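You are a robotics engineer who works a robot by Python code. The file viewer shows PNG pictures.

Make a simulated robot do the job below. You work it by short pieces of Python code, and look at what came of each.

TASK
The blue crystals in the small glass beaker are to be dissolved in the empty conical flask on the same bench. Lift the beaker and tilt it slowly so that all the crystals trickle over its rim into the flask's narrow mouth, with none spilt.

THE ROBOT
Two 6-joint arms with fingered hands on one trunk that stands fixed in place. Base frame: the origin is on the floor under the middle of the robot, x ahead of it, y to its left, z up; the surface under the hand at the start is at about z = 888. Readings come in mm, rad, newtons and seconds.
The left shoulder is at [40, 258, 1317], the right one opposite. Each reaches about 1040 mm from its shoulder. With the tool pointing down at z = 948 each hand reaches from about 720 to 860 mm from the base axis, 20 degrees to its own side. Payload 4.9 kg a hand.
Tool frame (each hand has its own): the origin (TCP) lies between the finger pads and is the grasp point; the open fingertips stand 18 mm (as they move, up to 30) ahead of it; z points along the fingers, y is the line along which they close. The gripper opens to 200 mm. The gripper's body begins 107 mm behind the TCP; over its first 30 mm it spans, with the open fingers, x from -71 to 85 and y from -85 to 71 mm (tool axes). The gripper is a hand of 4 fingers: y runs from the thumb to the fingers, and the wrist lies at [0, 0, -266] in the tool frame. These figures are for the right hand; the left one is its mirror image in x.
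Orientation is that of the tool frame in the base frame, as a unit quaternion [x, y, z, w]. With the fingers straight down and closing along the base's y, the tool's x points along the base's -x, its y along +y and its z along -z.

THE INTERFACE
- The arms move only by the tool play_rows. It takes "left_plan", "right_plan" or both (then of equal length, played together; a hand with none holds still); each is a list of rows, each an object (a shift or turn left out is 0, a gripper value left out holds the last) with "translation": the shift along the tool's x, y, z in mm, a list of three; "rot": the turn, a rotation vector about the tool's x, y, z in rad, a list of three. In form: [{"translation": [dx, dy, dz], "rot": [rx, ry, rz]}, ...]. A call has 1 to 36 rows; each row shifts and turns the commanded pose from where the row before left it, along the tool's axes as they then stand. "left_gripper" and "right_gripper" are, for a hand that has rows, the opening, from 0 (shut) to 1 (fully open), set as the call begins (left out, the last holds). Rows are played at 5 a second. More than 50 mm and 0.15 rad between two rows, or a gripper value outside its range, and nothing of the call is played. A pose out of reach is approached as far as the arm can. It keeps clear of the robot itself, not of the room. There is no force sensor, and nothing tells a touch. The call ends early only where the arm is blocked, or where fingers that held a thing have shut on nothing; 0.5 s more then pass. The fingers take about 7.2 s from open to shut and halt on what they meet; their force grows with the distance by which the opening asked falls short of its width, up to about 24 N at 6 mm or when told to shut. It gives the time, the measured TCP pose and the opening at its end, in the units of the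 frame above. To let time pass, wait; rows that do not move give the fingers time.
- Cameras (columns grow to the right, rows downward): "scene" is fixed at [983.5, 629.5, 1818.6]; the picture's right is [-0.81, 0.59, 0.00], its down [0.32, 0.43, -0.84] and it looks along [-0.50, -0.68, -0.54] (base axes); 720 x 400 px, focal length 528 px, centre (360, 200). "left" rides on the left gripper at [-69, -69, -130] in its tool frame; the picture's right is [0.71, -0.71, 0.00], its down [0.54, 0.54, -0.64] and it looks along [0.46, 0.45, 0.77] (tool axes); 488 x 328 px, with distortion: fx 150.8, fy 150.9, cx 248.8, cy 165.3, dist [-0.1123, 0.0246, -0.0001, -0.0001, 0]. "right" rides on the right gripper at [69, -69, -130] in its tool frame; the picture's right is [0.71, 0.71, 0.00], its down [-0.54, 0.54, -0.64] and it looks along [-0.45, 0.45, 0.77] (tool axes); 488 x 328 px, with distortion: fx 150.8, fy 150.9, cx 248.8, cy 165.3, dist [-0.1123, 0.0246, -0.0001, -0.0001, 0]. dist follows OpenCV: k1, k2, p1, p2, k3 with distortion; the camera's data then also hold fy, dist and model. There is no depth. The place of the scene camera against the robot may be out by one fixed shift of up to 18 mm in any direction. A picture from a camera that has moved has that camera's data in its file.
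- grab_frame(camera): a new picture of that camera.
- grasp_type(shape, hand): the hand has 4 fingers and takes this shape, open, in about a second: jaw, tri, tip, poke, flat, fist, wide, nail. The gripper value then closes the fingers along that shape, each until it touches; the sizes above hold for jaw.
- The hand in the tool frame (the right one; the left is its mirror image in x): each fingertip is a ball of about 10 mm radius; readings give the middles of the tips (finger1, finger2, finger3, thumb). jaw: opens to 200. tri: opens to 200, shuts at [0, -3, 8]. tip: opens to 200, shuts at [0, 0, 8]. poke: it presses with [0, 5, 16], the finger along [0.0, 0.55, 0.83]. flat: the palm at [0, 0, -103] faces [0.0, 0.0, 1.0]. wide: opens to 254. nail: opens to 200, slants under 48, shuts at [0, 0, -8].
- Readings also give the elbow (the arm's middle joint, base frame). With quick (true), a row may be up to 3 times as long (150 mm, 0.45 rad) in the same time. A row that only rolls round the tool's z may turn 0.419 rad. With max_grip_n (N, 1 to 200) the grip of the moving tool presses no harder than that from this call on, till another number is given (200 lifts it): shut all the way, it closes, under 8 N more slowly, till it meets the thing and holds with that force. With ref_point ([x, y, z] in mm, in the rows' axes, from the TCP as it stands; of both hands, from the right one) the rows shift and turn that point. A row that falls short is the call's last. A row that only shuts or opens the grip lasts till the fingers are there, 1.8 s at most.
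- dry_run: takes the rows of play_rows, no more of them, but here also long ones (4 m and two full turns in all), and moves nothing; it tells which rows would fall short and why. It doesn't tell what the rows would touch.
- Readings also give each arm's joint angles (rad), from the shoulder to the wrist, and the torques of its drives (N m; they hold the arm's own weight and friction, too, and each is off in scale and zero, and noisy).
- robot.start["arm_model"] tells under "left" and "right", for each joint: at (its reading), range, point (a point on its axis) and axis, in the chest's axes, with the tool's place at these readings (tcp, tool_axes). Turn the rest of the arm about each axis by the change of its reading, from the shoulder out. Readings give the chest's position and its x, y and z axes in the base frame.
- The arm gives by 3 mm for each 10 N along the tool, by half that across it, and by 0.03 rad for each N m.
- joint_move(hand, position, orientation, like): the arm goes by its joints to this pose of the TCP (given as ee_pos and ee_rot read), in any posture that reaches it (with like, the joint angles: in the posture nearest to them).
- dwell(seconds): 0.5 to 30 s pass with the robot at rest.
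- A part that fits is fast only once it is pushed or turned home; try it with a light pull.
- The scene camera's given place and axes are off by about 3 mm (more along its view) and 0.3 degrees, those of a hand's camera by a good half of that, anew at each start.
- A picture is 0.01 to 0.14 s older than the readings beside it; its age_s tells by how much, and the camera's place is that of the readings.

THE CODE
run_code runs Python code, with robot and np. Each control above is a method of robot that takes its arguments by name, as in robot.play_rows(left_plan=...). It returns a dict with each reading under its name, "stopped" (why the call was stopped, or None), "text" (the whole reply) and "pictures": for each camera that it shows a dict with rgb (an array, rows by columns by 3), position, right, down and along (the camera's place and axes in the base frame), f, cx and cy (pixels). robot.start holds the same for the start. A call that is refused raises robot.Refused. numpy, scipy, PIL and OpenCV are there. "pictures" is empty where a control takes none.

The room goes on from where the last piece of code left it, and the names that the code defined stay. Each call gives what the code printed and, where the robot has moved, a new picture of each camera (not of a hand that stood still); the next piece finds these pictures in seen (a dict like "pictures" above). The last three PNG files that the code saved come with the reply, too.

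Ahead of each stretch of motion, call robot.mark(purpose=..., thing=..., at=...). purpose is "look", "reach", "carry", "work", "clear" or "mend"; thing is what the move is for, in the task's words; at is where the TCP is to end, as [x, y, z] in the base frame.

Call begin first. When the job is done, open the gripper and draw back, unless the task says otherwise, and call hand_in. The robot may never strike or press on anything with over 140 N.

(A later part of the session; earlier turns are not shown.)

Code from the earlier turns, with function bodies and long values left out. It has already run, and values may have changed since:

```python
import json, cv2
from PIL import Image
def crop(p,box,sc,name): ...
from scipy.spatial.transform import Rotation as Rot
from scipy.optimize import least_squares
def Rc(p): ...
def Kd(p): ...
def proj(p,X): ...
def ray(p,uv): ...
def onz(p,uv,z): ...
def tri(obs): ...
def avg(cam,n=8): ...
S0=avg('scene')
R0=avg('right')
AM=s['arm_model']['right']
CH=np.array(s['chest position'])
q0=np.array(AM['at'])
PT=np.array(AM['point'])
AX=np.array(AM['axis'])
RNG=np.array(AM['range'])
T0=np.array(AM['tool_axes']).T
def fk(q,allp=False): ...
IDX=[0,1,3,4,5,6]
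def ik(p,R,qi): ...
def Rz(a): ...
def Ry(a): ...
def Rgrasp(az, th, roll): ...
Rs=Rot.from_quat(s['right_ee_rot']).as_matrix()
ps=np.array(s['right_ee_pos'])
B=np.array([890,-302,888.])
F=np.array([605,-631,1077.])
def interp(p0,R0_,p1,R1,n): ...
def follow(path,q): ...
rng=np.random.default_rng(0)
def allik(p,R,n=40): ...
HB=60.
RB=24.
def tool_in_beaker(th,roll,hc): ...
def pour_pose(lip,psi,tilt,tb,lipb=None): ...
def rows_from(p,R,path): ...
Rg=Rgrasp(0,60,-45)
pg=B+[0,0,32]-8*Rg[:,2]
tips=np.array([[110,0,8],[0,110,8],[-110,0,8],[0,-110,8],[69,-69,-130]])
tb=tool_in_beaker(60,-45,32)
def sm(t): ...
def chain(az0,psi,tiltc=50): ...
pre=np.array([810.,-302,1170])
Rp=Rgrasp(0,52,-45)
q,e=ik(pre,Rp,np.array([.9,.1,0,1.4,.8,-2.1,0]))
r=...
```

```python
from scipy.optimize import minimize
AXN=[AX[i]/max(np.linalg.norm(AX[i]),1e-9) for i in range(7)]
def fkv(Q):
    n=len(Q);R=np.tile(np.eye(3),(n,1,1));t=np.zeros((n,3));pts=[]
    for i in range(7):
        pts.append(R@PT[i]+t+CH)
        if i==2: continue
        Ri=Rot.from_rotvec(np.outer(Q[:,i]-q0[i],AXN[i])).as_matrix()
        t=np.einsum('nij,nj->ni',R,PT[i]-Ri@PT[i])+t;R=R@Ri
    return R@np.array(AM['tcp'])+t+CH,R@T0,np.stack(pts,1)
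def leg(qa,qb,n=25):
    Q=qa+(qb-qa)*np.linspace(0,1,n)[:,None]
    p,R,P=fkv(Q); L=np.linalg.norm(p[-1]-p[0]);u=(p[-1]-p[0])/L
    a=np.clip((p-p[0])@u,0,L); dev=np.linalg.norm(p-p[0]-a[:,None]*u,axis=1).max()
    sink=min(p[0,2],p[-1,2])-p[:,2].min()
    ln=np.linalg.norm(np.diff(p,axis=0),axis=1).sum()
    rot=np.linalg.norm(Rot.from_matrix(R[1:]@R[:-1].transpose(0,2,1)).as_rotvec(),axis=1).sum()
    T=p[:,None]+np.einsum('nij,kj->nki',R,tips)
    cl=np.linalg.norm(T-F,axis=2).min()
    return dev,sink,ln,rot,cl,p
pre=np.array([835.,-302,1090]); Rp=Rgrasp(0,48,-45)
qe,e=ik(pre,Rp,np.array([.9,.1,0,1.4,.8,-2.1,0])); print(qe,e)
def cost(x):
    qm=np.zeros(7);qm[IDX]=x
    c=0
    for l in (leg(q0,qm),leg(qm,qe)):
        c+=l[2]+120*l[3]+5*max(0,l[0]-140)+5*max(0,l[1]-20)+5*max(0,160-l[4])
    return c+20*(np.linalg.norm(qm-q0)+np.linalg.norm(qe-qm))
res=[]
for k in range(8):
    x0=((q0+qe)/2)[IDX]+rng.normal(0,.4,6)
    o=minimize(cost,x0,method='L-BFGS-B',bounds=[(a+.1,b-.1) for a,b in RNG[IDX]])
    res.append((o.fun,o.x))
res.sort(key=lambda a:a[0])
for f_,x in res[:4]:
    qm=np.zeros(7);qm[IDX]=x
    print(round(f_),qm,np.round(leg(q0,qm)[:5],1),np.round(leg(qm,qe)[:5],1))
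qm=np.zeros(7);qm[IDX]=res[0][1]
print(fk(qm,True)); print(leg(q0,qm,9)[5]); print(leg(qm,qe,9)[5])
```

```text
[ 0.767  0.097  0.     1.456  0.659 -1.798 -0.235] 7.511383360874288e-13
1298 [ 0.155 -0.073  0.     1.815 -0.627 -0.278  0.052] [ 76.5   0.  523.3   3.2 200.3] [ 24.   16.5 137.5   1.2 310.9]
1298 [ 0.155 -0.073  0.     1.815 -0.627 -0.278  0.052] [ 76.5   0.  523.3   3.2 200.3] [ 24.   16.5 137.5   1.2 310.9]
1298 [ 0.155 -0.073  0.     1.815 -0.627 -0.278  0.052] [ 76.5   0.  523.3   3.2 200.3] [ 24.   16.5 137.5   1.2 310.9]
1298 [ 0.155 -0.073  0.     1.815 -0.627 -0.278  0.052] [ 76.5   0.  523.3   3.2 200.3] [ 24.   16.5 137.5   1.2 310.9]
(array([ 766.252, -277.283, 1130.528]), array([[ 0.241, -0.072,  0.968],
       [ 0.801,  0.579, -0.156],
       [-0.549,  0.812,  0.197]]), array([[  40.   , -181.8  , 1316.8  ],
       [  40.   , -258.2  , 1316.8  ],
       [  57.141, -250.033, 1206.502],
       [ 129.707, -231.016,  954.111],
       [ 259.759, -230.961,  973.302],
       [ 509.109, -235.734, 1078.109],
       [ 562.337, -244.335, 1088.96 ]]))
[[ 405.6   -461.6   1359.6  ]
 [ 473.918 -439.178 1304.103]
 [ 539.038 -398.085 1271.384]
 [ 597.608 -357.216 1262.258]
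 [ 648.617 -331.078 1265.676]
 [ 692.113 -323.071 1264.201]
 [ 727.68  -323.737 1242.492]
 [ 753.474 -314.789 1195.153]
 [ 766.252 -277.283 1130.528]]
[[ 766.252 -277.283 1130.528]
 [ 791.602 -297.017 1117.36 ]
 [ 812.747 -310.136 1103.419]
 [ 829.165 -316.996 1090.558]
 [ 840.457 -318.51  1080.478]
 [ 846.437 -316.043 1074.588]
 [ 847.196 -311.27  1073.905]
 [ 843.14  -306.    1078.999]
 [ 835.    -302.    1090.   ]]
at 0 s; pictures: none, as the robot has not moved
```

```python
for pre in ([790.,-302,1090],[760,-310,1120],[740,-320,1140]):
  for th in (5,10,15,20,25):
    q,e=ik(np.array(pre),Rgrasp(0,th,-45),np.array([.3,.1,0,1.7,.2,-1.,-.5]))
    print(pre,th,q[IDX].round(2),round(e,1),np.round(leg(q0,q)[:5],1))
```

```text
[790.0, -302, 1090] 5 [ 0.23  0.14  1.81  0.25 -0.64 -0.56] 0.0 [167.4   0.  691.4   3.4 214. ]
[790.0, -302, 1090] 10 [ 0.26  0.14  1.83  0.3  -0.8  -0.52] 0.0 [185.1   0.  726.4   3.5 212.6]
[790.0, -302, 1090] 15 [ 0.3   0.15  1.84  0.36 -0.96 -0.48] 0.0 [204.1   0.  765.3   3.6 210.6]
[790.0, -302, 1090] 20 [ 0.34  0.15  1.84  0.42 -1.12 -0.43] 0.0 [224.2   0.  808.1   3.7 208.3]
[790.0, -302, 1090] 25 [ 0.39  0.14  1.83  0.48 -1.28 -0.39] 0.0 [245.3   0.  854.7   3.8 205.7]
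[760, -310, 1120] 5 [ 0.19  0.2   1.94  0.28 -0.74 -0.47] 0.0 [161.8   0.  657.9   3.4 233.8]
[760, -310, 1120] 10 [ 0.22  0.21  1.96  0.35 -0.91 -0.44] 0.0 [179.4   0.  694.1   3.5 231.9]
[760, -310, 1120] 15 [ 0.27  0.21  1.96  0.42 -1.07 -0.4 ] 0.0 [198.4   0.  734.    3.6 229.2]
[760, -310, 1120] 20 [ 0.32  0.21  1.96  0.49 -1.23 -0.36] 0.0 [218.4   0.  777.7   3.7 223.4]
[760, -310, 1120] 25 [ 0.37  0.2   1.94  0.55 -1.39 -0.31] 0.0 [239.4   0.  824.9   3.8 213.7]
[740, -320, 1140] 5 [ 0.16  0.27  2.02  0.31 -0.8  -0.39] 0.0 [161.8   0.  638.    3.4 244.2]
[740, -320, 1140] 10 [ 0.2   0.28  2.03  0.39 -0.97 -0.36] 0.0 [179.1   0.  674.8   3.4 238.2]
[740, -320, 1140] 15 [ 0.25  0.28  2.04  0.47 -1.14 -0.32] 0.0 [197.8   0.  715.3   3.5 230. ]
[740, -320, 1140] 20 [ 0.3   0.28  2.03  0.55 -1.3  -0.29] 0.0 [217.5   0.  759.5   3.6 220. ]
[740, -320, 1140] 25 [ 0.36  0.27  2.01  0.62 -1.46 -0.24] 0.0 [238.1   0.  807.1   3.8 209.8]
at 0 s; pictures: none, as the robot has not moved
```

```python
pre=np.array([760.,-305,1100]); Rp=Rgrasp(0,4,-45)
q,e=ik(pre,Rp,np.array([.3,.1,0,1.7,.2,-1.,-.5])); print(q,e,np.round(leg(q0,q)[:5],1))
robot.mark(purpose='reach',thing='small glass beaker',at=pre.tolist())
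try:
    r=robot.joint_move(hand='right',position=pre.tolist(),orientation=Rot.from_matrix(Rp).as_quat().tolist(),like=q.tolist())
    print(r['text']); r1=r
except robot.Refused as ex: print('refused',ex)
```

```text
[ 0.156  0.174  0.     1.913  0.241 -0.656 -0.508] 1.9983509012477607e-12 [155.8   0.  652.3   3.4 228.8]
refused it found no way there; nothing moved
at 0 s; pictures: scene
```

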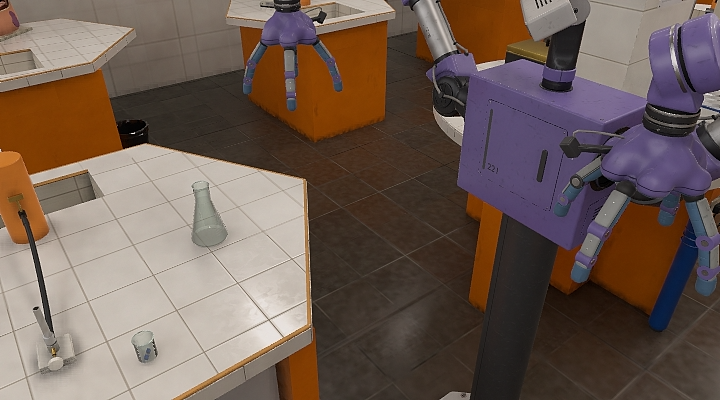

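```python
def lerpdev(qa,qb):
    p=leg(qa,qb)[5]; return np.linalg.norm(p-(p[0]+(p[-1]-p[0])*np.linspace(0,1,len(p))[:,None]),axis=1).max()
print(lerpdev(q0,q),lerpdev(q0,qm),lerpdev(qm,qe))
print(leg(q0,q,9)[5])
for pre in ([760.,-305,1100],[780,-305,1140],[800,-305,1160]):
  for th in (-10,-5,0,5):
   for az in (0,-15,-30):
    q,e=ik(np.array(pre),Rgrasp(az,th,-45),np.array([.3,.1,0,1.7,.2,-1.,-.5]))
    print(pre,th,az,q[IDX].round(2),round(e,1),np.round(leg(q0,q)[:5],1),lerpdev(q0,q).round(0))
```

```text
159.73684927297995 80.99544480237022 57.50724478007633
[[ 405.6   -461.6   1359.6  ]
 [ 473.504 -415.088 1315.196]
 [ 536.142 -361.018 1309.005]
 [ 591.951 -328.804 1331.115]
 [ 642.374 -332.66  1353.353]
 [ 688.388 -362.369 1344.855]
 [ 727.644 -387.868 1289.932]
 [ 754.032 -375.227 1198.01 ]
 [ 760.    -305.    1100.   ]]
[760.0, -305, 1100] -10 0 [ 0.11  0.15  1.8  -0.01 -0.19 -0.53] 0.0 [111.2   0.  567.7   3.3 222.6] 113.0
[760.0, -305, 1100] -10 -15 [ 0.13 -0.06  1.78 -0.98 -0.34  0.24] 0.0 [ 74.1   0.  517.1   3.  175.4] 91.0
[760.0, -305, 1100] -10 -30 [ 0.2  -0.23  1.67 -1.48 -0.58  0.63] 0.0 [ 99.4   0.  546.1   3.  139.5] 135.0
[760.0, -305, 1100] -5 0 [ 0.12  0.16  1.85  0.1  -0.36 -0.55] 0.0 [127.7   0.  598.    3.3 228.3] 130.0
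[760.0, -305, 1100] -5 -15 [ 0.14 -0.07  1.83 -0.65 -0.45 -0.05] 0.0 [101.1   0.  547.6   3.2 197.8] 104.0
[760.0, -305, 1100] -5 -30 [ 0.21 -0.25  1.72 -1.23 -0.63  0.39] 0.0 [106.5   0.  549.9   3.2 160.2] 127.0
[760.0, -305, 1100] 0 0 [ 0.14  0.17  1.89  0.18 -0.52 -0.53] 0.0 [143.1   0.  627.3   3.4 229.7] 146.0
[760.0, -305, 1100] 0 -15 [ 0.16 -0.08  1.87 -0.44 -0.59 -0.19] 0.0 [123.5   0.  582.2   3.4 209.8] 124.0
[760.0, -305, 1100] 0 -30 [ 0.22 -0.26  1.76 -1.01 -0.71  0.21] 0.0 [123.1   0.  569.2   3.3 179. ] 132.0
[760.0, -305, 1100] 5 0 [ 0.16  0.17  1.92  0.25 -0.69 -0.5 ] 0.0 [159.1   0.  658.9   3.4 228.5] 163.0
[760.0, -305, 1100] 5 -15 [ 0.19 -0.08  1.9  -0.29 -0.74 -0.25] 0.0 [144.3   0.  618.4   3.5 217.8] 144.0
[760.0, -305, 1100] 5 -30 [ 0.25 -0.27  1.79 -0.83 -0.82  0.09] 0.0 [142.7   0.  598.    3.5 193.3] 146.0
[780, -305, 1140] -10 0 [ 0.19  0.15  1.8   0.08 -0.29 -0.57] 0.0 [120.1   0.  585.3   3.3 233.1] 122.0
[780, -305, 1140] -10 -15 [ 0.21 -0.07  1.78 -0.77 -0.4   0.04] 0.0 [ 85.3   0.  526.8   3.2 194.6] 92.0
[780, -305, 1140] -10 -30 [ 0.28 -0.23  1.67 -1.33 -0.6   0.48] 0.0 [ 99.2   0.  540.    3.1 157.1] 126.0
[780, -305, 1140] -5 0 [ 0.21  0.16  1.85  0.16 -0.45 -0.56] 0.0 [135.6   0.  614.2   3.4 235.6] 138.0
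[780, -305, 1140] -5 -15 [ 0.23 -0.07  1.82 -0.52 -0.53 -0.15] 0.0 [110.4   0.  561.2   3.3 210.5] 111.0
[780, -305, 1140] -5 -30 [ 0.29 -0.25  1.71 -1.1  -0.67  0.28] 0.0 [111.8   0.  552.7   3.3 177.1] 125.0
[780, -305, 1140] 0 0 [ 0.23  0.17  1.88  0.23 -0.62 -0.53] 0.0 [151.7   0.  645.    3.4 236. ] 155.0
[780, -305, 1140] 0 -15 [ 0.25 -0.08  1.86 -0.35 -0.68 -0.24] 0.0 [132.1   0.  597.6   3.5 219.1] 132.0
[780, -305, 1140] 0 -30 [ 0.31 -0.26  1.74 -0.91 -0.77  0.13] 0.0 [130.6   0.  577.9   3.4 195. ] 136.0
[780, -305, 1140] 5 0 [ 0.26  0.17  1.9   0.3  -0.79 -0.49] 0.0 [169.    0.  679.    3.5 235.7] 173.0
[780, -305, 1140] 5 -15 [ 0.28 -0.08  1.88 -0.23 -0.83 -0.27] 0.0 [153.3   0.  635.8   3.6 226.6] 153.0
[780, -305, 1140] 5 -30 [ 0.34 -0.26  1.77 -0.76 -0.89  0.04] 0.0 [151.6   0.  611.1   3.6 203.9] 153.0
[800, -305, 1160] -10 0 [ 0.26  0.14  1.77  0.13 -0.33 -0.6 ] 0.0 [127.8   0.  605.9   3.4 234.5] 132.0
[800, -305, 1160] -10 -15 [ 0.28 -0.06  1.74 -0.71 -0.42 -0.01] 0.0 [ 93.    0.  540.7   3.2 201.4] 96.0
[800, -305, 1160] -10 -30 [ 0.35 -0.22  1.63 -1.28 -0.62  0.44] 0.0 [108.7   0.  553.    3.1 163.2] 127.0
[800, -305, 1160] -5 0 [ 0.28  0.15  1.81  0.19 -0.49 -0.58] 0.0 [143.4   0.  634.8   3.4 236.3] 147.0
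[800, -305, 1160] -5 -15 [ 0.3  -0.07  1.78 -0.48 -0.56 -0.17] 0.0 [117.5   0.  576.2   3.4 215.8] 118.0
[800, -305, 1160] -5 -30 [ 0.36 -0.24  1.67 -1.06 -0.7   0.25] 0.0 [121.5   0.  567.7   3.3 184.1] 130.0
[800, -305, 1160] 0 0 [ 0.3   0.16  1.84  0.25 -0.66 -0.54] 0.0 [160.1   0.  666.5   3.4 237.2] 164.0
[800, -305, 1160] 0 -15 [ 0.32 -0.07  1.81 -0.33 -0.71 -0.24] 0.0 [139.6   0.  613.8   3.5 224.1] 140.0
[800, -305, 1160] 0 -30 [ 0.39 -0.24  1.7  -0.88 -0.8   0.12] 0.0 [140.4   0.  594.5   3.4 201.7] 143.0
[800, -305, 1160] 5 0 [ 0.34  0.16  1.86  0.31 -0.82 -0.5 ] 0.0 [178.3   0.  701.9   3.5 236.8] 183.0
[800, -305, 1160] 5 -15 [ 0.36 -0.07  1.83 -0.22 -0.86 -0.27] 0.0 [161.2   0.  653.6   3.6 231.6] 162.0
[800, -305, 1160] 5 -30 [ 0.42 -0.25  1.72 -0.73 -0.92  0.04] 0.0 [161.8   0.  629.4   3.6 210.8] 162.0
at 0 s; pictures: none, as the robot has not moved
```

```python
cands=[([800,-305,1160],0,0),([780,-305,1140],-5,0),([800,-305,1160],-5,-15),([780,-305,1140],-10,-15)]
moved=False
for pre,th,az in cands:
    pre=np.array(pre,float);Rp=Rgrasp(az,th,-45)
    q,e=ik(pre,Rp,np.array([.3,.1,0,1.7,.2,-1.,-.5]))
    print(pre,th,az,robot.dry_run(right_plan=rows_from(ps,Rs,[(pre,Rp)]))['text'].split('\n')[0])
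    robot.mark(purpose='reach',thing='small glass beaker',at=pre.tolist())
    try:
        r=robot.joint_move(hand='right',position=pre.tolist(),orientation=Rot.from_matrix(Rp).as_quat().tolist(),like=q.tolist())
        print(r['text']); r1=r; moved=True; break
    except robot.Refused as ex: print('refused',ex)
```

```text
[ 800. -305. 1160.] 0 0 right hand would fall short: row 1 (row 1: joint 6 at its end (1 is at the shoulder); short by 222.0 mm and 0.75 rad; another posture of the arm reaches the last pose)
refused it found no way there; nothing moved
[ 780. -305. 1140.] -5 0 right hand would fall short: row 1 (row 1: joint 6 at its end (1 is at the shoulder); short by 222.0 mm and 0.803 rad; another posture of the arm reaches the last pose)
refused it found no way there; nothing moved
[ 800. -305. 1160.] -5 -15 right hand would fall short: row 1 (row 1: joint 6 at its end (1 is at the shoulder); short by 255.0 mm and 0.942 rad; another posture of the arm reaches the last pose)
refused it found no way there; nothing moved
[ 780. -305. 1140.] -10 -15 right hand would fall short: row 1 (row 1: joint 6 at its end (1 is at the shoulder); short by 257.0 mm and 1.012 rad; another posture of the arm reaches the last pose)
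refused it found no way there; nothing moved
at 0 s; pictures: scene
```

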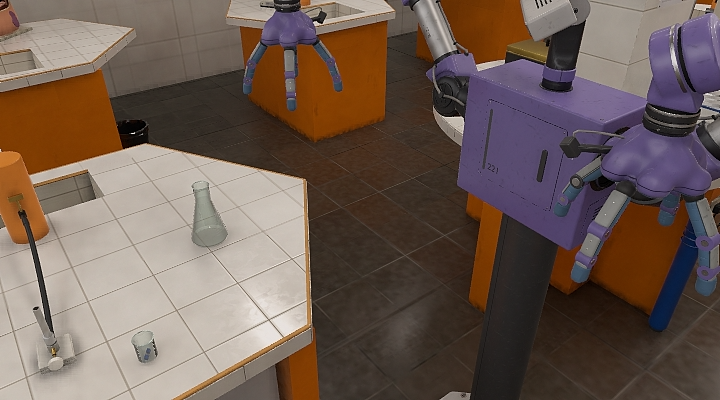

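```python
def bez(qs,n):
    t=np.linspace(0,1,n+1)[1:,None]; P=[np.tile(q,(n,1)) for q in qs]
    while len(P)>1: P=[a*(1-t)+b*t for a,b in zip(P[:-1],P[1:])]
    return P[0]
def path_of(Q):
    p,R,_=fkv(Q); return list(zip(p,R))
def maxstep(rows): return max(np.linalg.norm(r['translation']) for r in rows),max(np.linalg.norm(r['rot']) for r in rows)
for ctrl in ([q0,qm],[q0,qm,qe],[q0,qm,qm,qe],[q0,qe]):
    Q=bez(ctrl,36); rows=rows_from(ps,Rs,path_of(Q))
    d=robot.dry_run(right_plan=rows)
    print(maxstep(rows),d['text'])
print(d.keys())
```

```text
(np.float64(21.319725415205895), np.float64(0.11730508170306432)) every row is in reach
right fingertips at the last pose, as now bent (base frame): [[801.0, -192.0, 1072.0], [767.0, -216.0, 1220.0], [748.0, -366.0, 1192.0], [783.0, -342.0, 1043.0]]
(np.float64(41.2096350335183), np.float64(0.23182961858777004)) every row is in reach
right fingertips at the last pose, as now bent (base frame): [[785.0, -225.0, 1033.0], [899.0, -226.0, 1136.0], [899.0, -380.0, 1136.0], [784.0, -380.0, 1032.0]]
(np.float64(60.32865511693389), np.float64(0.3390918241897251)) every row is in reach
right fingertips at the last pose, as now bent (base frame): [[785.0, -225.0, 1032.0], [899.0, -225.0, 1136.0], [899.0, -379.0, 1136.0], [784.0, -380.0, 1032.0]]
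(np.float64(49.526307094730086), np.float64(0.1658336228214313)) every row is in reach
right fingertips at the last pose, as now bent (base frame): [[785.0, -225.0, 1033.0], [899.0, -225.0, 1136.0], [899.0, -379.0, 1136.0], [784.0, -380.0, 1032.0]]
dict_keys(['stopped', 'text', 'every row is in reach', 'right fingertips at the last pose, as now bent (base frame)', 'pictures'])
at 0 s; pictures: scene
```

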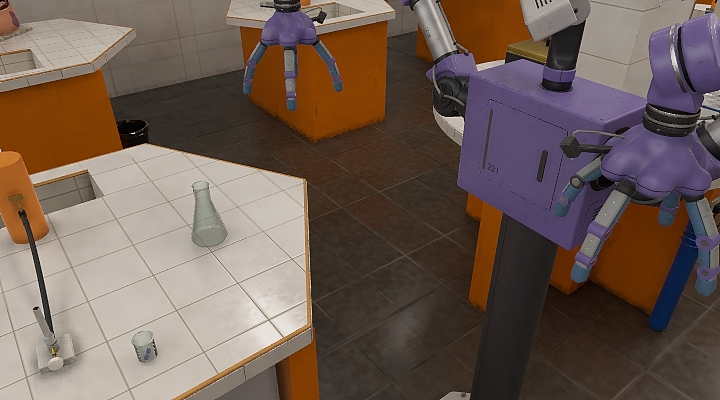

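```python
def resample(pR,n,p0,R0_,ease=0.0):
    p=np.array([p0]+[a for a,b in pR]);R=np.array([R0_]+[b for a,b in pR])
    ds=np.hypot(np.linalg.norm(np.diff(p,axis=0),axis=1)/80,np.linalg.norm(Rot.from_matrix(R[1:]@R[:-1].transpose(0,2,1)).as_rotvec(),axis=1)/.15)
    c=np.r_[0,np.cumsum(ds)];c/=c[-1]
    w=np.ones(n);w[0]=w[-1]=.5;w[1]=w[-2]=.85
    t=np.cumsum(w)/w.sum()
    idx=[int(np.argmin(abs(c-x))) for x in t]
    return [(p[i],R[i]) for i in idx],idx
Q=bez([q0,qm,qe],1500)
path,idx=resample(path_of(Q),36,ps,Rs)
rows=rows_from(ps,Rs,path); print(maxstep(rows))
print('flask clearance',min(np.linalg.norm(p+tips@R.T-F,axis=1).min() for p,R in path))
print(np.array([p for p,R in path])[::4].round(0))
d=robot.dry_run(right_plan=rows); print(d['text'])
ms=maxstep(rows)
if 'every row is in reach' in d['text'] and ms[0]<50 and ms[1]<.15:
    robot.mark(purpose='reach',thing='small glass beaker',at=path[-1][0].tolist())
    r=robot.play_rows(right_plan=rows,right_gripper=0.42); print(r['text']); r1=r
    cp,cR=path[-1]
```

```text
(np.float64(31.440108492410552), np.float64(0.1310037102552441))
flask clearance 205.33380729173362
[[ 414. -460. 1352.]
 [ 479. -437. 1304.]
 [ 550. -396. 1282.]
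 [ 620. -363. 1295.]
 [ 688. -369. 1325.]
 [ 752. -419. 1322.]
 [ 809. -456. 1245.]
 [ 846. -414. 1137.]
 [ 849. -329. 1082.]]
every row is in reach
right fingertips at the last pose, as now bent (base frame): [[784.0, -225.0, 1032.0], [899.0, -225.0, 1136.0], [899.0, -379.0, 1136.0], [784.0, -380.0, 1032.0]]
time: 7.8
left_ee_pos: [327.7, 364.4, 1359.5]
left_ee_rot: [0.0, 1.0, 0.0, 0.001]
left_grip_width: 200.0
left_shape: jaw
left_fingertips: [[-110.0, -0.5, 8.0], [0.1, 109.8, 8.1], [109.7, 0.3, 8.3], [-0.3, -110.0, 8.5]]
left_joint angles: [0.424, 2.56, 0.0, 2.119, -1.107, 1.847, -1.864]
left_joint torques: [7.34, 6.88, 0.73, -9.24, 0.15, -0.04, 0.05]
left_elbow: [-60.7, 463.8, 1613.3]
right_ee_pos: [837.3, -302.0, 1089.5]
right_ee_rot: [0.358, 0.862, 0.137, 0.332]
right_grip_width: 83.0
right_shape: jaw
right_fingertips: [[50.9, 0.1, 7.9], [-0.4, 50.8, 7.7], [-50.4, 0.0, 8.2], [-0.1, -51.1, 7.8]]
right_joint angles: [0.771, 0.096, 0.0, 1.449, 0.654, -1.794, -0.234]
right_joint torques: [27.98, 1.64, 0.35, 11.0, -0.07, 0.86, -0.01]
right_elbow: [322.4, -294.6, 1072.5]
right joints allow a turn about the tool's z of: [3.142, -2.618]
chest position: [-0.0, -0.1, 1316.8]
chest axes: [[1.0, 0.0, 0.0], [0.0, 1.0, 0.0], [0.0, 0.0, 1.0]]
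at 8 s; pictures: scene, right
```

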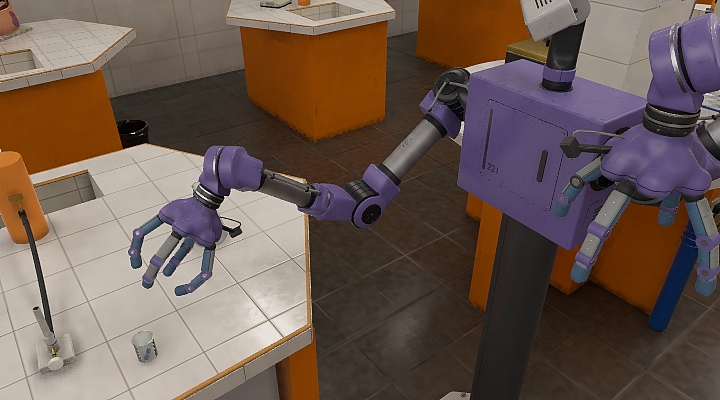

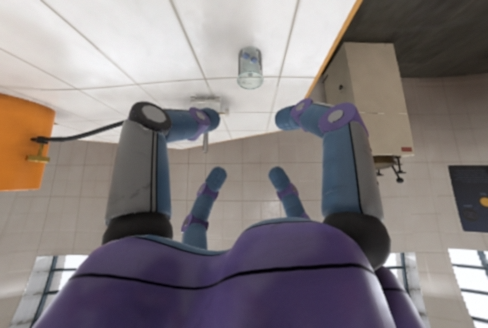

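```python
S1=avg('scene'); R1=avg('right')
def pose(r): return np.array(r['right_ee_pos']),Rot.from_quat(r['right_ee_rot']).as_matrix()
def top(p,z=888,x0=300,x1=1200,y0=-950,y1=-100,res=1.):
    X,Y=np.meshgrid(np.arange(x0,x1,res),np.arange(y1,y0,-res))
    P=np.c_[X.ravel(),Y.ravel(),np.full(X.size,z)]
    uv=proj(p,P); uv[((P-p['position'])@p['along'])<10]=-10
    return cv2.remap(p['rgb'],(uv[:,0]-.5).reshape(X.shape).astype('f4'),(uv[:,1]-.5).reshape(X.shape).astype('f4'),cv2.INTER_CUBIC)
Image.fromarray(np.hstack([top(S0,res=1.5),top(R0,res=1.5),top(R1,res=1.5)])).save('a.png')
crop(R1,(220,35,280,100),14,'b.png')
crop(S1,(110,170,260,310),7,'c.png')
print({k:v for k,v in R1.items() if k not in('rgb','f32')})
```

```text
{'position': array([ 678.3, -300.9, 1121.3]), 'right': array([0.004, 1.   , 0.002]), 'down': array([ 0.14 , -0.002,  0.99 ]), 'along': array([ 0.99 , -0.004, -0.14 ]), 'f': 150.8, 'cx': 248.8, 'cy': 165.3, 'fy': 150.9, 'dist': array([-0.112,  0.025, -0.   , -0.   ,  0.   ]), 'model': 'radial', 'age_s': 0.021}
at 8 s; pictures: a.png, b.png, c.png
```

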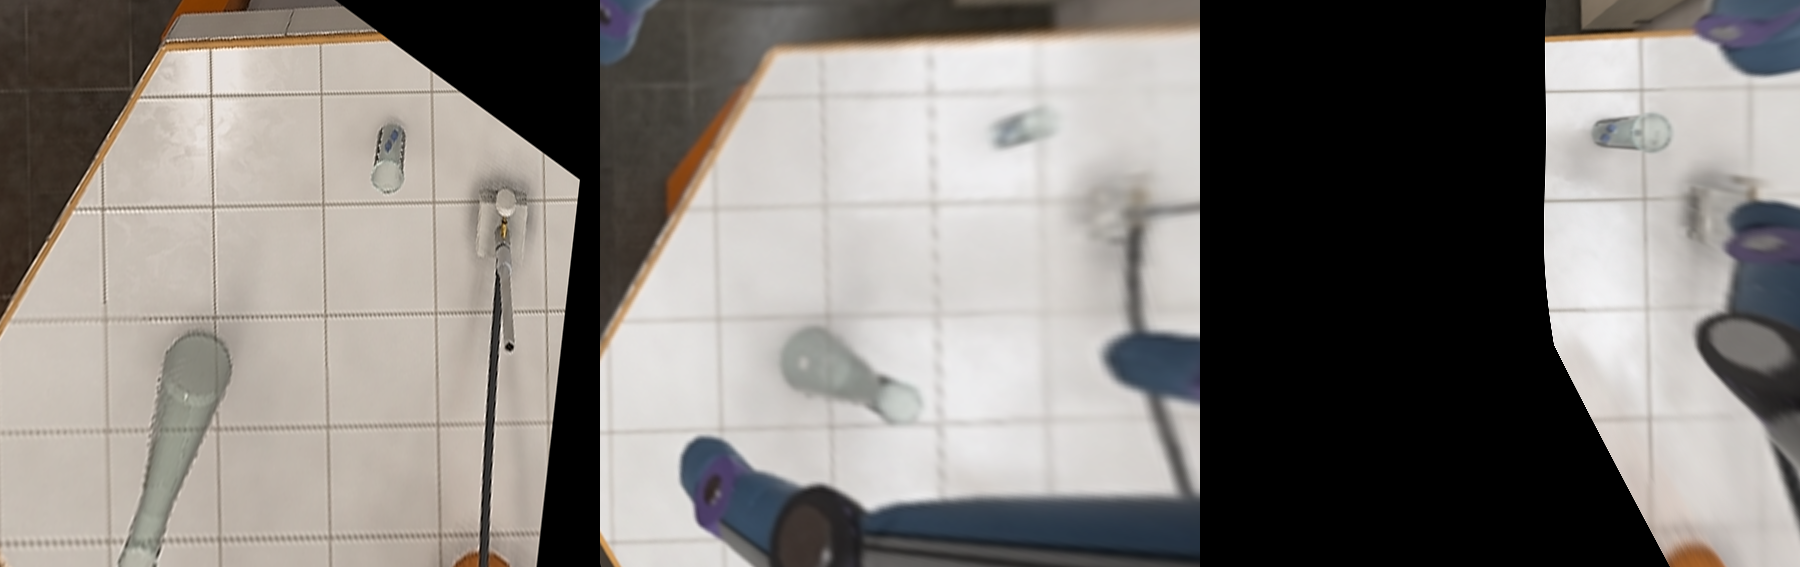

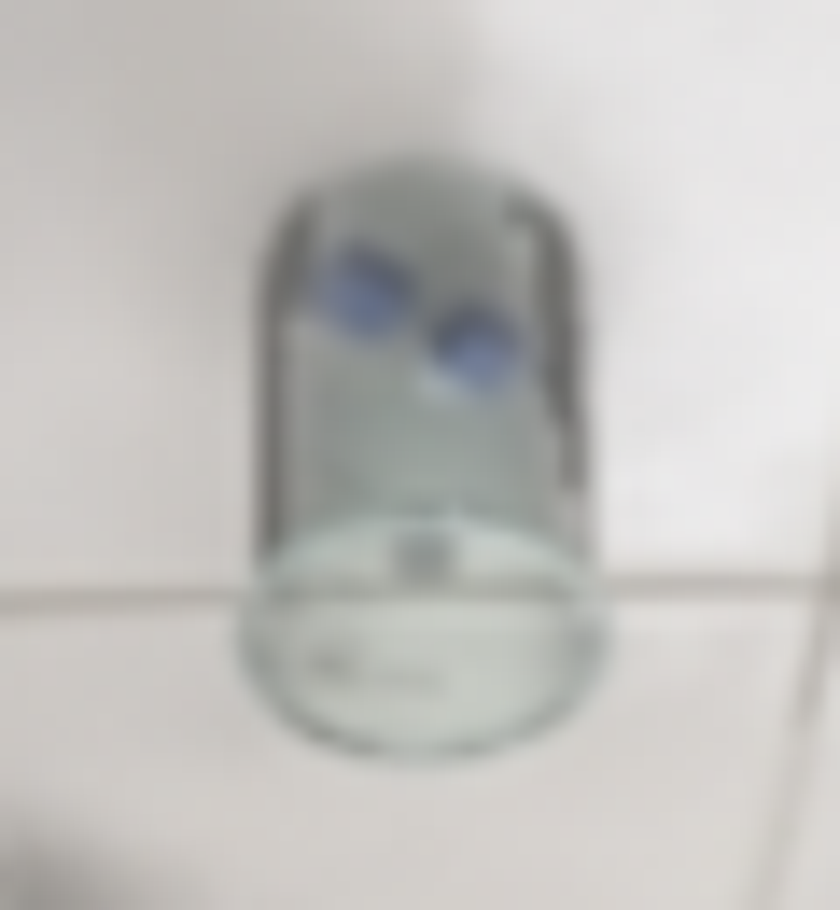

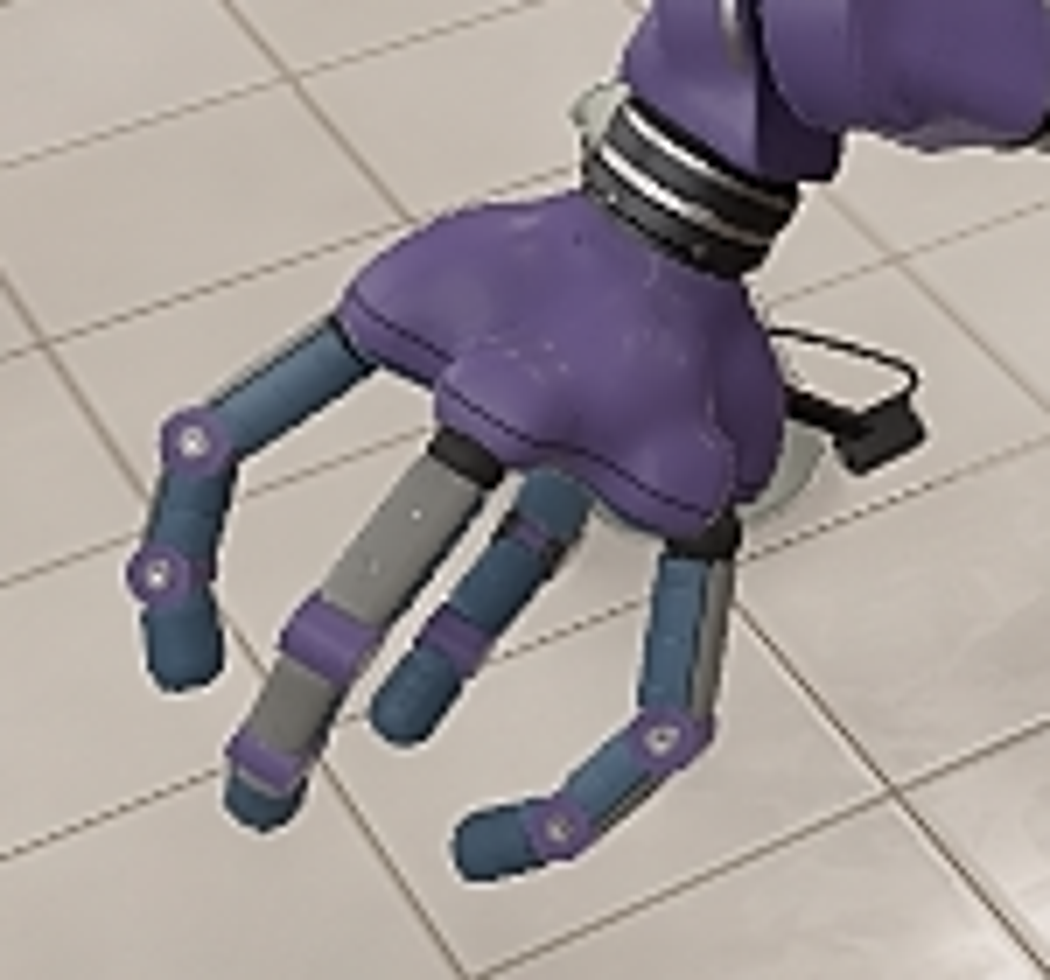

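```python
from scipy.ndimage import map_coordinates, gaussian_filter1d
# pixel convention: coordinates with pixel centres at +0.5 (as in my enlarged crops)
def samp(img,uv): return map_coordinates(img,[uv[...,1]-.5,uv[...,0]-.5],order=1,mode='constant',cval=0)
def gpt(g,ax,k,t):
    c,s_=np.cos(g[2]),np.sin(g[2]); a=np.array([k*g[3],t]) if ax==0 else np.array([t,k*g[4]])
    return np.array([g[0]+c*a[0]-s_*a[1],g[1]+s_*a[0]+c*a[1],g[5]])
def linepts(p,g,srch=25):
    im=p['f32'];gr=im.mean(2);sat=im.max(2)-im.min(2);out=[]
    H,W=gr.shape
    for ax,ks,ts in((0,range(-3,4),np.arange(-700,230,15)),(1,range(-4,2),np.arange(-500,500,15))):
        for k in ks:
            for t in ts:
                if abs((t/166.5+.5)%1-.5)<.17: continue
                X=gpt(g,ax,k,t)
                if (X-p['position'])@p['along']<60: continue
                u=proj(p,[X,gpt(g,ax,k,t+10),gpt(g,ax,k+srch/166.,t)])
                tv=u[1]-u[0];L=np.linalg.norm(tv);tv/=L;nv=np.array([-tv[1],tv[0]]);w=abs((u[2]-u[0])@nv)+3
                o=np.arange(-w,w+.01,.25);al=np.linspace(-1,1,7)*max(2,L*.7)
                uv=u[0]+o[:,None,None]*nv+al[None,:,None]*tv
                if uv.min()<1 or uv[...,0].max()>W-1 or uv[...,1].max()>H-1: continue
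                pr=samp(gr,uv).mean(1)
                if pr.min()<125 or samp(sat,uv).max()>32 or abs(pr[0]-pr[-1])>10: continue
                rid=gaussian_filter1d(pr,4,order=2,mode='nearest');i=np.argmax(rid)
                if i<8 or i>len(o)-9 or min(pr[i-8],pr[i+8])-pr[i]<3: continue
                di=.5*(rid[i-1]-rid[i+1])/(rid[i-1]-2*rid[i]+rid[i+1])
                out.append((ax,k,t,*(u[0]+(o[i]+di*.25)*nv),*nv))
    return np.array(out)
g0=np.array([790,-408,.02,166.5,166.5,888])
def corr(p,c,hand):
    q=dict(p);M=Rc(p)
    q['position']=p['position']+(M.T@c[:3] if hand else c[:3])
    M2=Rot.from_rotvec(c[3:6]).as_matrix()@M
    q['right'],q['down'],q['along']=M2
    if len(c)>6: q['cx']=p['cx']+c[6];q['cy']=p['cy']+c[6]
    return q
views=[(S0,0),(R0,1),(R1,1)]
LP=[linepts(p,g0) for p,h in views]; print([len(l) for l in LP])
p1,Q1=pose(r1)
tipobs=[(p1+Q1@np.array(r1['right_fingertips'][i]),np.array([110,170])+np.array(uv)/7) for i,uv in [(0,(490,845)),(1,(265,790)),(2,(184,652)),(3,(406,710))]]
print([proj(S1,X)[0]-uv for X,uv in tipobs])
def gpts(g,L):
    c,s_=np.cos(g[2]),np.sin(g[2]);a=np.where(L[:,0]==0,L[:,1]*g[3],L[:,2]);b=np.where(L[:,0]==0,L[:,2],L[:,1]*g[4])
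    return np.c_[g[0]+c*a-s_*b,g[1]+s_*a+c*b,np.full(len(L),g[5])]
def cams(x):
    out=[];j=0
    for p,h in views:
        if h: out.append(corr(corr(p,x[12:19],1),x[19+6*j:25+6*j],1));j+=1
        else: out.append(corr(p,x[6:12],0))
    return out
def resid(x,parts=False):
    cs=cams(x);rs=[((proj(c,gpts(x[:6],L))-L[:,3:5])*L[:,5:7]).sum(1)/.3 for c,L in zip(cs,LP)]
    rs.append(np.concatenate([(proj(cs[0],X)[0]-uv)/.7 for X,uv in tipobs]))
    nh=sum(h for p,h in views)
    rs.append(np.r_[x[6:9]/12,x[9:12]/.005,x[12:15]/1.8,x[15:18]/.003,(x[18]-.25)/.3,x[19:19+6*nh]/np.tile([.4]*3+[.001]*3,nh),(x[5]-888)/10])
    return rs if parts else np.concatenate(rs)
x=np.r_[g0,np.zeros(13+12)]
o=least_squares(resid,x,loss='soft_l1',x_scale='jac');xc=o.x
sd=np.sqrt(np.diag(np.linalg.inv(o.jac.T@o.jac)))
print(xc[:6],xc[6:12],xc[12:19],xc[19:],sep='\n');print(sd[:19]);print([np.median(abs(a)).round(2) for a in resid(xc,True)], resid(xc,True)[3])
```

```text
[240, 172, 49]
[array([-9.479,  4.772]), array([-8.649,  5.227]), array([-7.439,  6.4  ]), array([-8.881,  5.531])]
[ 806.097 -401.102    0.025  164.803  165.276  887.414]
[15.947  0.612 -3.347  0.001  0.004  0.004]
[ 0.433 -0.002  1.211  0.004 -0.002 -0.001 -0.168]
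[ 0.208 -0.235  0.06   0.001 -0.     0.001 -0.179  0.235 -0.01  -0.     0.    -0.001]
[0.868 1.729 0.002 0.369 0.41  1.711 2.006 2.45  2.134 0.001 0.001 0.001 1.579 1.404 1.24  0.002 0.002 0.001 0.187]
[np.float64(0.29), np.float64(0.33), np.float64(0.35), np.float64(1.05), np.float64(0.48)] [-0.878 -1.238  1.252 -1.024  2.729  1.078 -0.221  0.23 ]
at 8 s; pictures: none, as the robot has not moved
```

```python
def SC(p): return corr(p,xc[6:12],0)
def HC(p): return corr(p,xc[12:19],1)
TH=np.linspace(0,2*np.pi,361)
def circ(c,r,R=np.eye(3)): return np.array(c)+r*np.c_[np.cos(TH),np.sin(TH),0*TH]@R.T
def cdist(p,C,uv):
    P=proj(p,C);cen=P[:-1].mean(0);out=[]
    for u in uv:
        i=np.argmin(np.linalg.norm(P[:-1]-u,axis=1));t=P[i+1]-P[i];n=np.array([-t[1],t[0]])/np.linalg.norm(t)
        if n@(P[i]-cen)<0:n=-n
        out.append((u-P[i])@n)
    return np.array(out)
def cp_(o,sc,l): return np.array(o)+np.array(l,float)/sc
rimR1=cp_((220,35),14,[(237,640),(250,590),(330,532),(425,513),(520,535),(595,590),(610,640),(580,710),(500,755),(420,767),(330,750),(262,700)])
basR1=cp_((220,35),14,[(420,152),(340,172),(280,220),(500,170),(560,215),(262,270),(580,270)])
rimS=cp_((120,320),18,[(200,370),(235,290),(320,220),(440,188),(550,200),(607,270),(580,360),(480,440),(370,470),(250,435)])
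basS=cp_((120,320),18,[(350,745),(430,778),(540,755),(640,695),(685,620)])
cS,cR0,cR1=cams(xc)
def fb(b):
    zt=xc[5]
    return np.r_[cdist(cR1,circ([b[0],b[1],b[2]],b[3]),rimR1),cdist(cS,circ([b[0],b[1],b[2]],b[3]),rimS),cdist(cR1,circ([b[0],b[1],zt+1],b[4]),basR1),cdist(cS,circ([b[0],b[1],zt+1],b[4]),basS)]
ob=least_squares(fb,[903,-298,948,25,22]);bk=ob.x;print(bk,ob.fun.round(2))
print(tri([(cS,(165+35.5,165+20.8)),(cR0,(140+256/6,80+383/6))]))
def ov(p,box,sc,curves,name=None,pts=None):
    im=np.array(Image.fromarray(p['rgb']).crop(box).resize(((box[2]-box[0])*sc,(box[3]-box[1])*sc),Image.BICUBIC))
    for C in curves:
        for u in ((proj(p,C)-box[:2])*sc)[::6]: cv2.circle(im,(int(u[0]),int(u[1])),1,(255,0,0),-1)
    if pts is not None:
        for u in (proj(p,pts)-box[:2])*sc: cv2.circle(im,(int(u[0]),int(u[1])),3,(255,255,0),-1)
    if name: Image.fromarray(im).save(name)
    return im
cv=[circ(bk[:3],bk[3]),circ([*bk[:2],xc[5]+1],bk[4])]
ov(cR1,(220,35,280,100),14,cv,'a.png');ov(cS,(120,320,170,372),18,cv,'b.png')
crop(S0,(185,172,217,200),28,'c.png')
for uv in [(145/4,120+752/4)]: print('burner top',tri([(cS,uv),(cR0,(913/4,860/4))]))
print('burner base',[onz(cS,(a/4,120+b/4),900) for a,b in [(280,855),(303,955),(165,995)]])
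```

```text
[ 907.571 -297.833  945.415   22.955   19.947] [-0.08  0.21  0.13  0.25 -0.11 -0.06 -0.11  0.07  0.1   0.15  0.05 -0.27  0.1   0.08  0.17 -0.14  0.01  0.15  0.23  0.17 -0.04 -0.85 -0.5  -0.49
  0.02 -0.49  0.03  0.32  0.37  0.26  0.06 -0.28  0.1   0.57]
(array([ 621.183, -636.219, 1064.908]), [0.4500674238384795, 0.4500674238383409])
burner top (array([1070.245, -417.318, 1032.624]), [0.5862252770294362, 0.5862252770295987])
burner base [array([1033.846, -457.463,  900.   ]), array([1039.161, -371.465,  900.   ]), array([1104.991, -385.667,  900.   ])]
at 8 s; pictures: a.png, b.png, c.png
```

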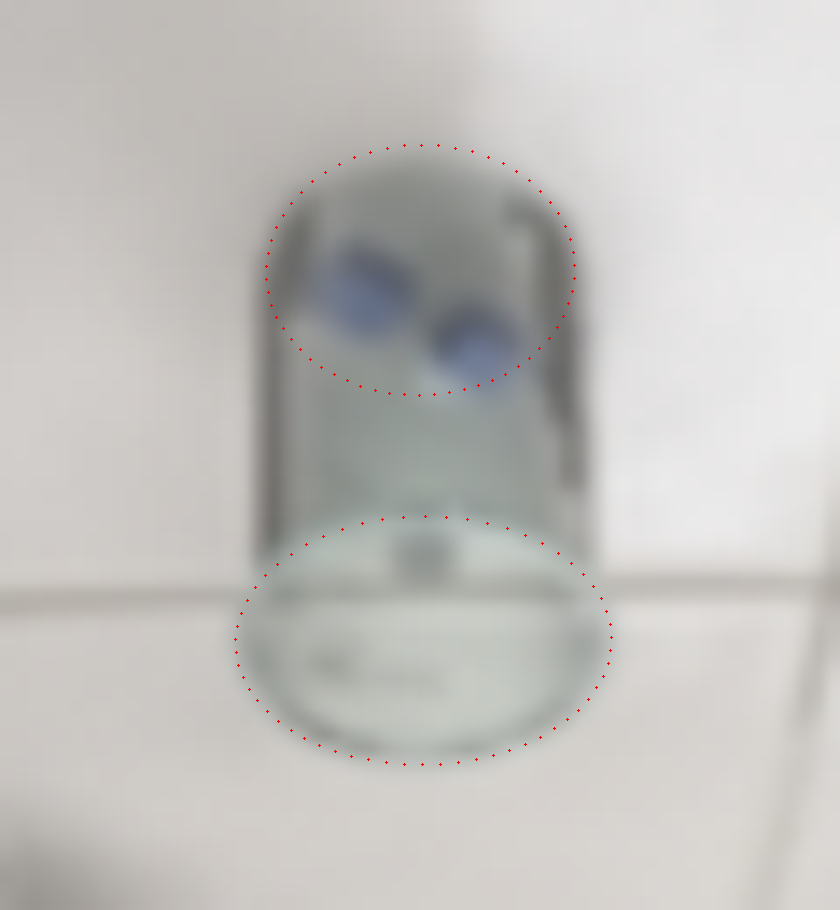

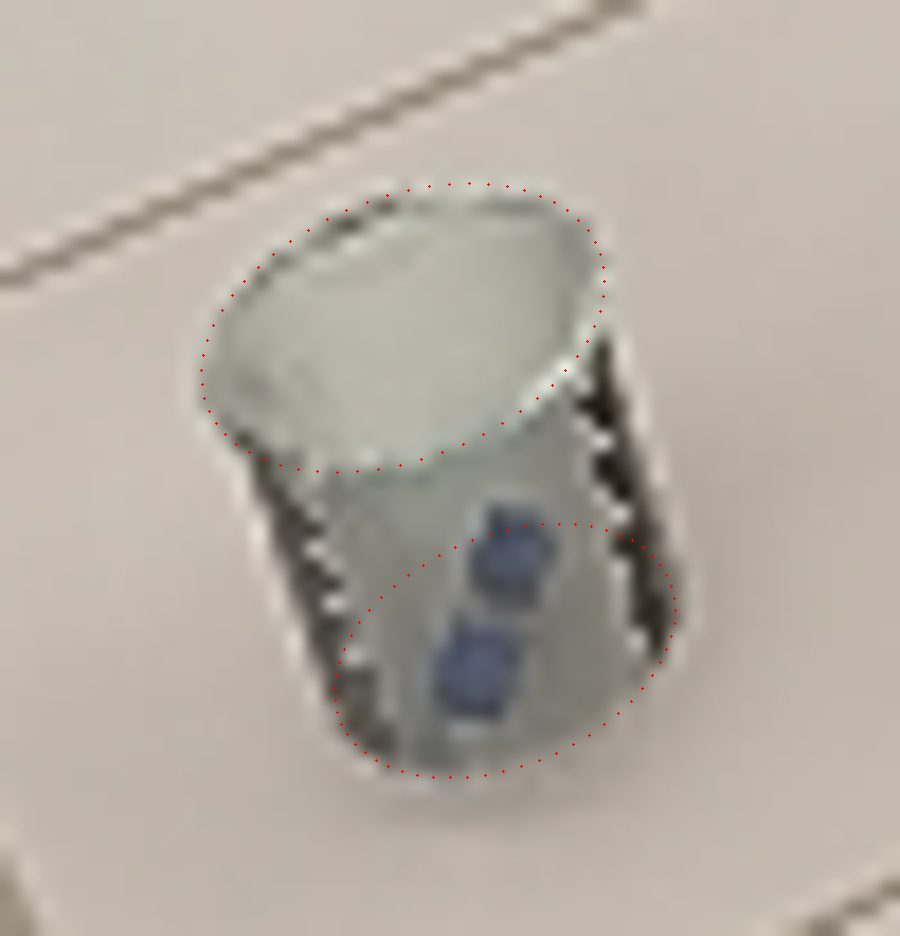

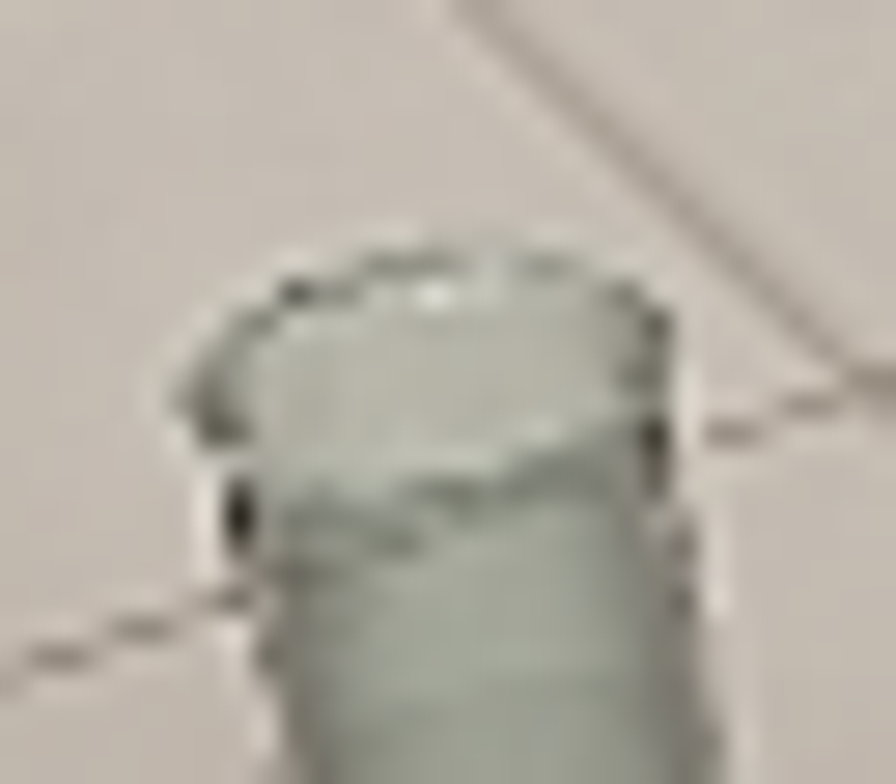

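```python
def eased(p0,R0_,p1,R1,n):
    rv=Rot.from_matrix(R1@R0_.T).as_rotvec();w=np.ones(n)
    if n>3: w[0]=w[-1]=.5
    return [(p0+(p1-p0)*t,Rot.from_rotvec(rv*t).as_matrix()@R0_) for t in np.cumsum(w)/w.sum()]
last=r1
def show(r):
    print('t',r['time'],'stopped',r['stopped'],'pos',r['right_ee_pos'],'rot',r['right_ee_rot'],'w',r['right_grip_width'],'\n tips',r['right_fingertips'],'\n q',r['right_joint angles'],'tq',r['right_joint torques'])
def go(path,**kw):
    global last
    p,R=pose(last);rows=rows_from(p,R,path)
    d=robot.dry_run(right_plan=rows)
    if 'every row is in reach' not in d['text']: print(d['text']);raise RuntimeError('dry run')
    last=robot.play_rows(right_plan=rows,**kw);show(last)
    p,R=pose(last);print(' err',p-path[-1][0],Rot.from_matrix(R@path[-1][1].T).as_rotvec())
    extra=[l for l in last['text'].split('\n') if not l.startswith(('left_','right_','chest','time','right joints'))]
    if extra: print(extra)
    return last
ZT=xc[5];B=np.array([bk[0],bk[1],ZT]);Rg=Rgrasp(0,60,-45);pg=B+[0,0,30]-8*Rg[:,2]
print(ik(pg,Rg,qe))
tgt=pg+[0,0,62]
robot.mark(purpose='reach',thing='small glass beaker',at=pg.tolist())
r2=go(eased(*pose(last),tgt,Rg,9),right_gripper=0.345)
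S2=avg('scene');R2=avg('right')
ov(HC(R2),(200,60,300,200),7,cv,'a.png',pose(r2)[0]+np.array(r2['right_fingertips'])@pose(r2)[1].T)
ov(SC(S2),(95,270,195,380),9,cv,'b.png',pose(r2)[0]+np.array(r2['right_fingertips'])@pose(r2)[1].T)
```

```text
(array([ 1.005,  0.056,  0.   ,  0.671,  0.44 , -1.363, -0.448]), np.float64(3.8952177318552667e-13))
t 10.3 stopped None pos [903.0, -299.3, 986.7] rot [0.369, 0.892, 0.101, 0.241] w 70.1 
 tips [[43.9, -0.1, 8.5], [-0.1, 43.8, 8.0], [-44.5, -0.1, 7.9], [0.1, -45.2, 8.3]] 
 q [1.028, 0.061, 0.0, 0.785, 0.508, -1.532, -0.384] tq [32.56, 1.11, 0.52, 12.38, -0.11, 0.7, 0.0]
 err [-0.571 -1.467  0.358] [ 0.002 -0.005  0.001]
at 10 s; pictures: scene, right, a.png, b.png
```

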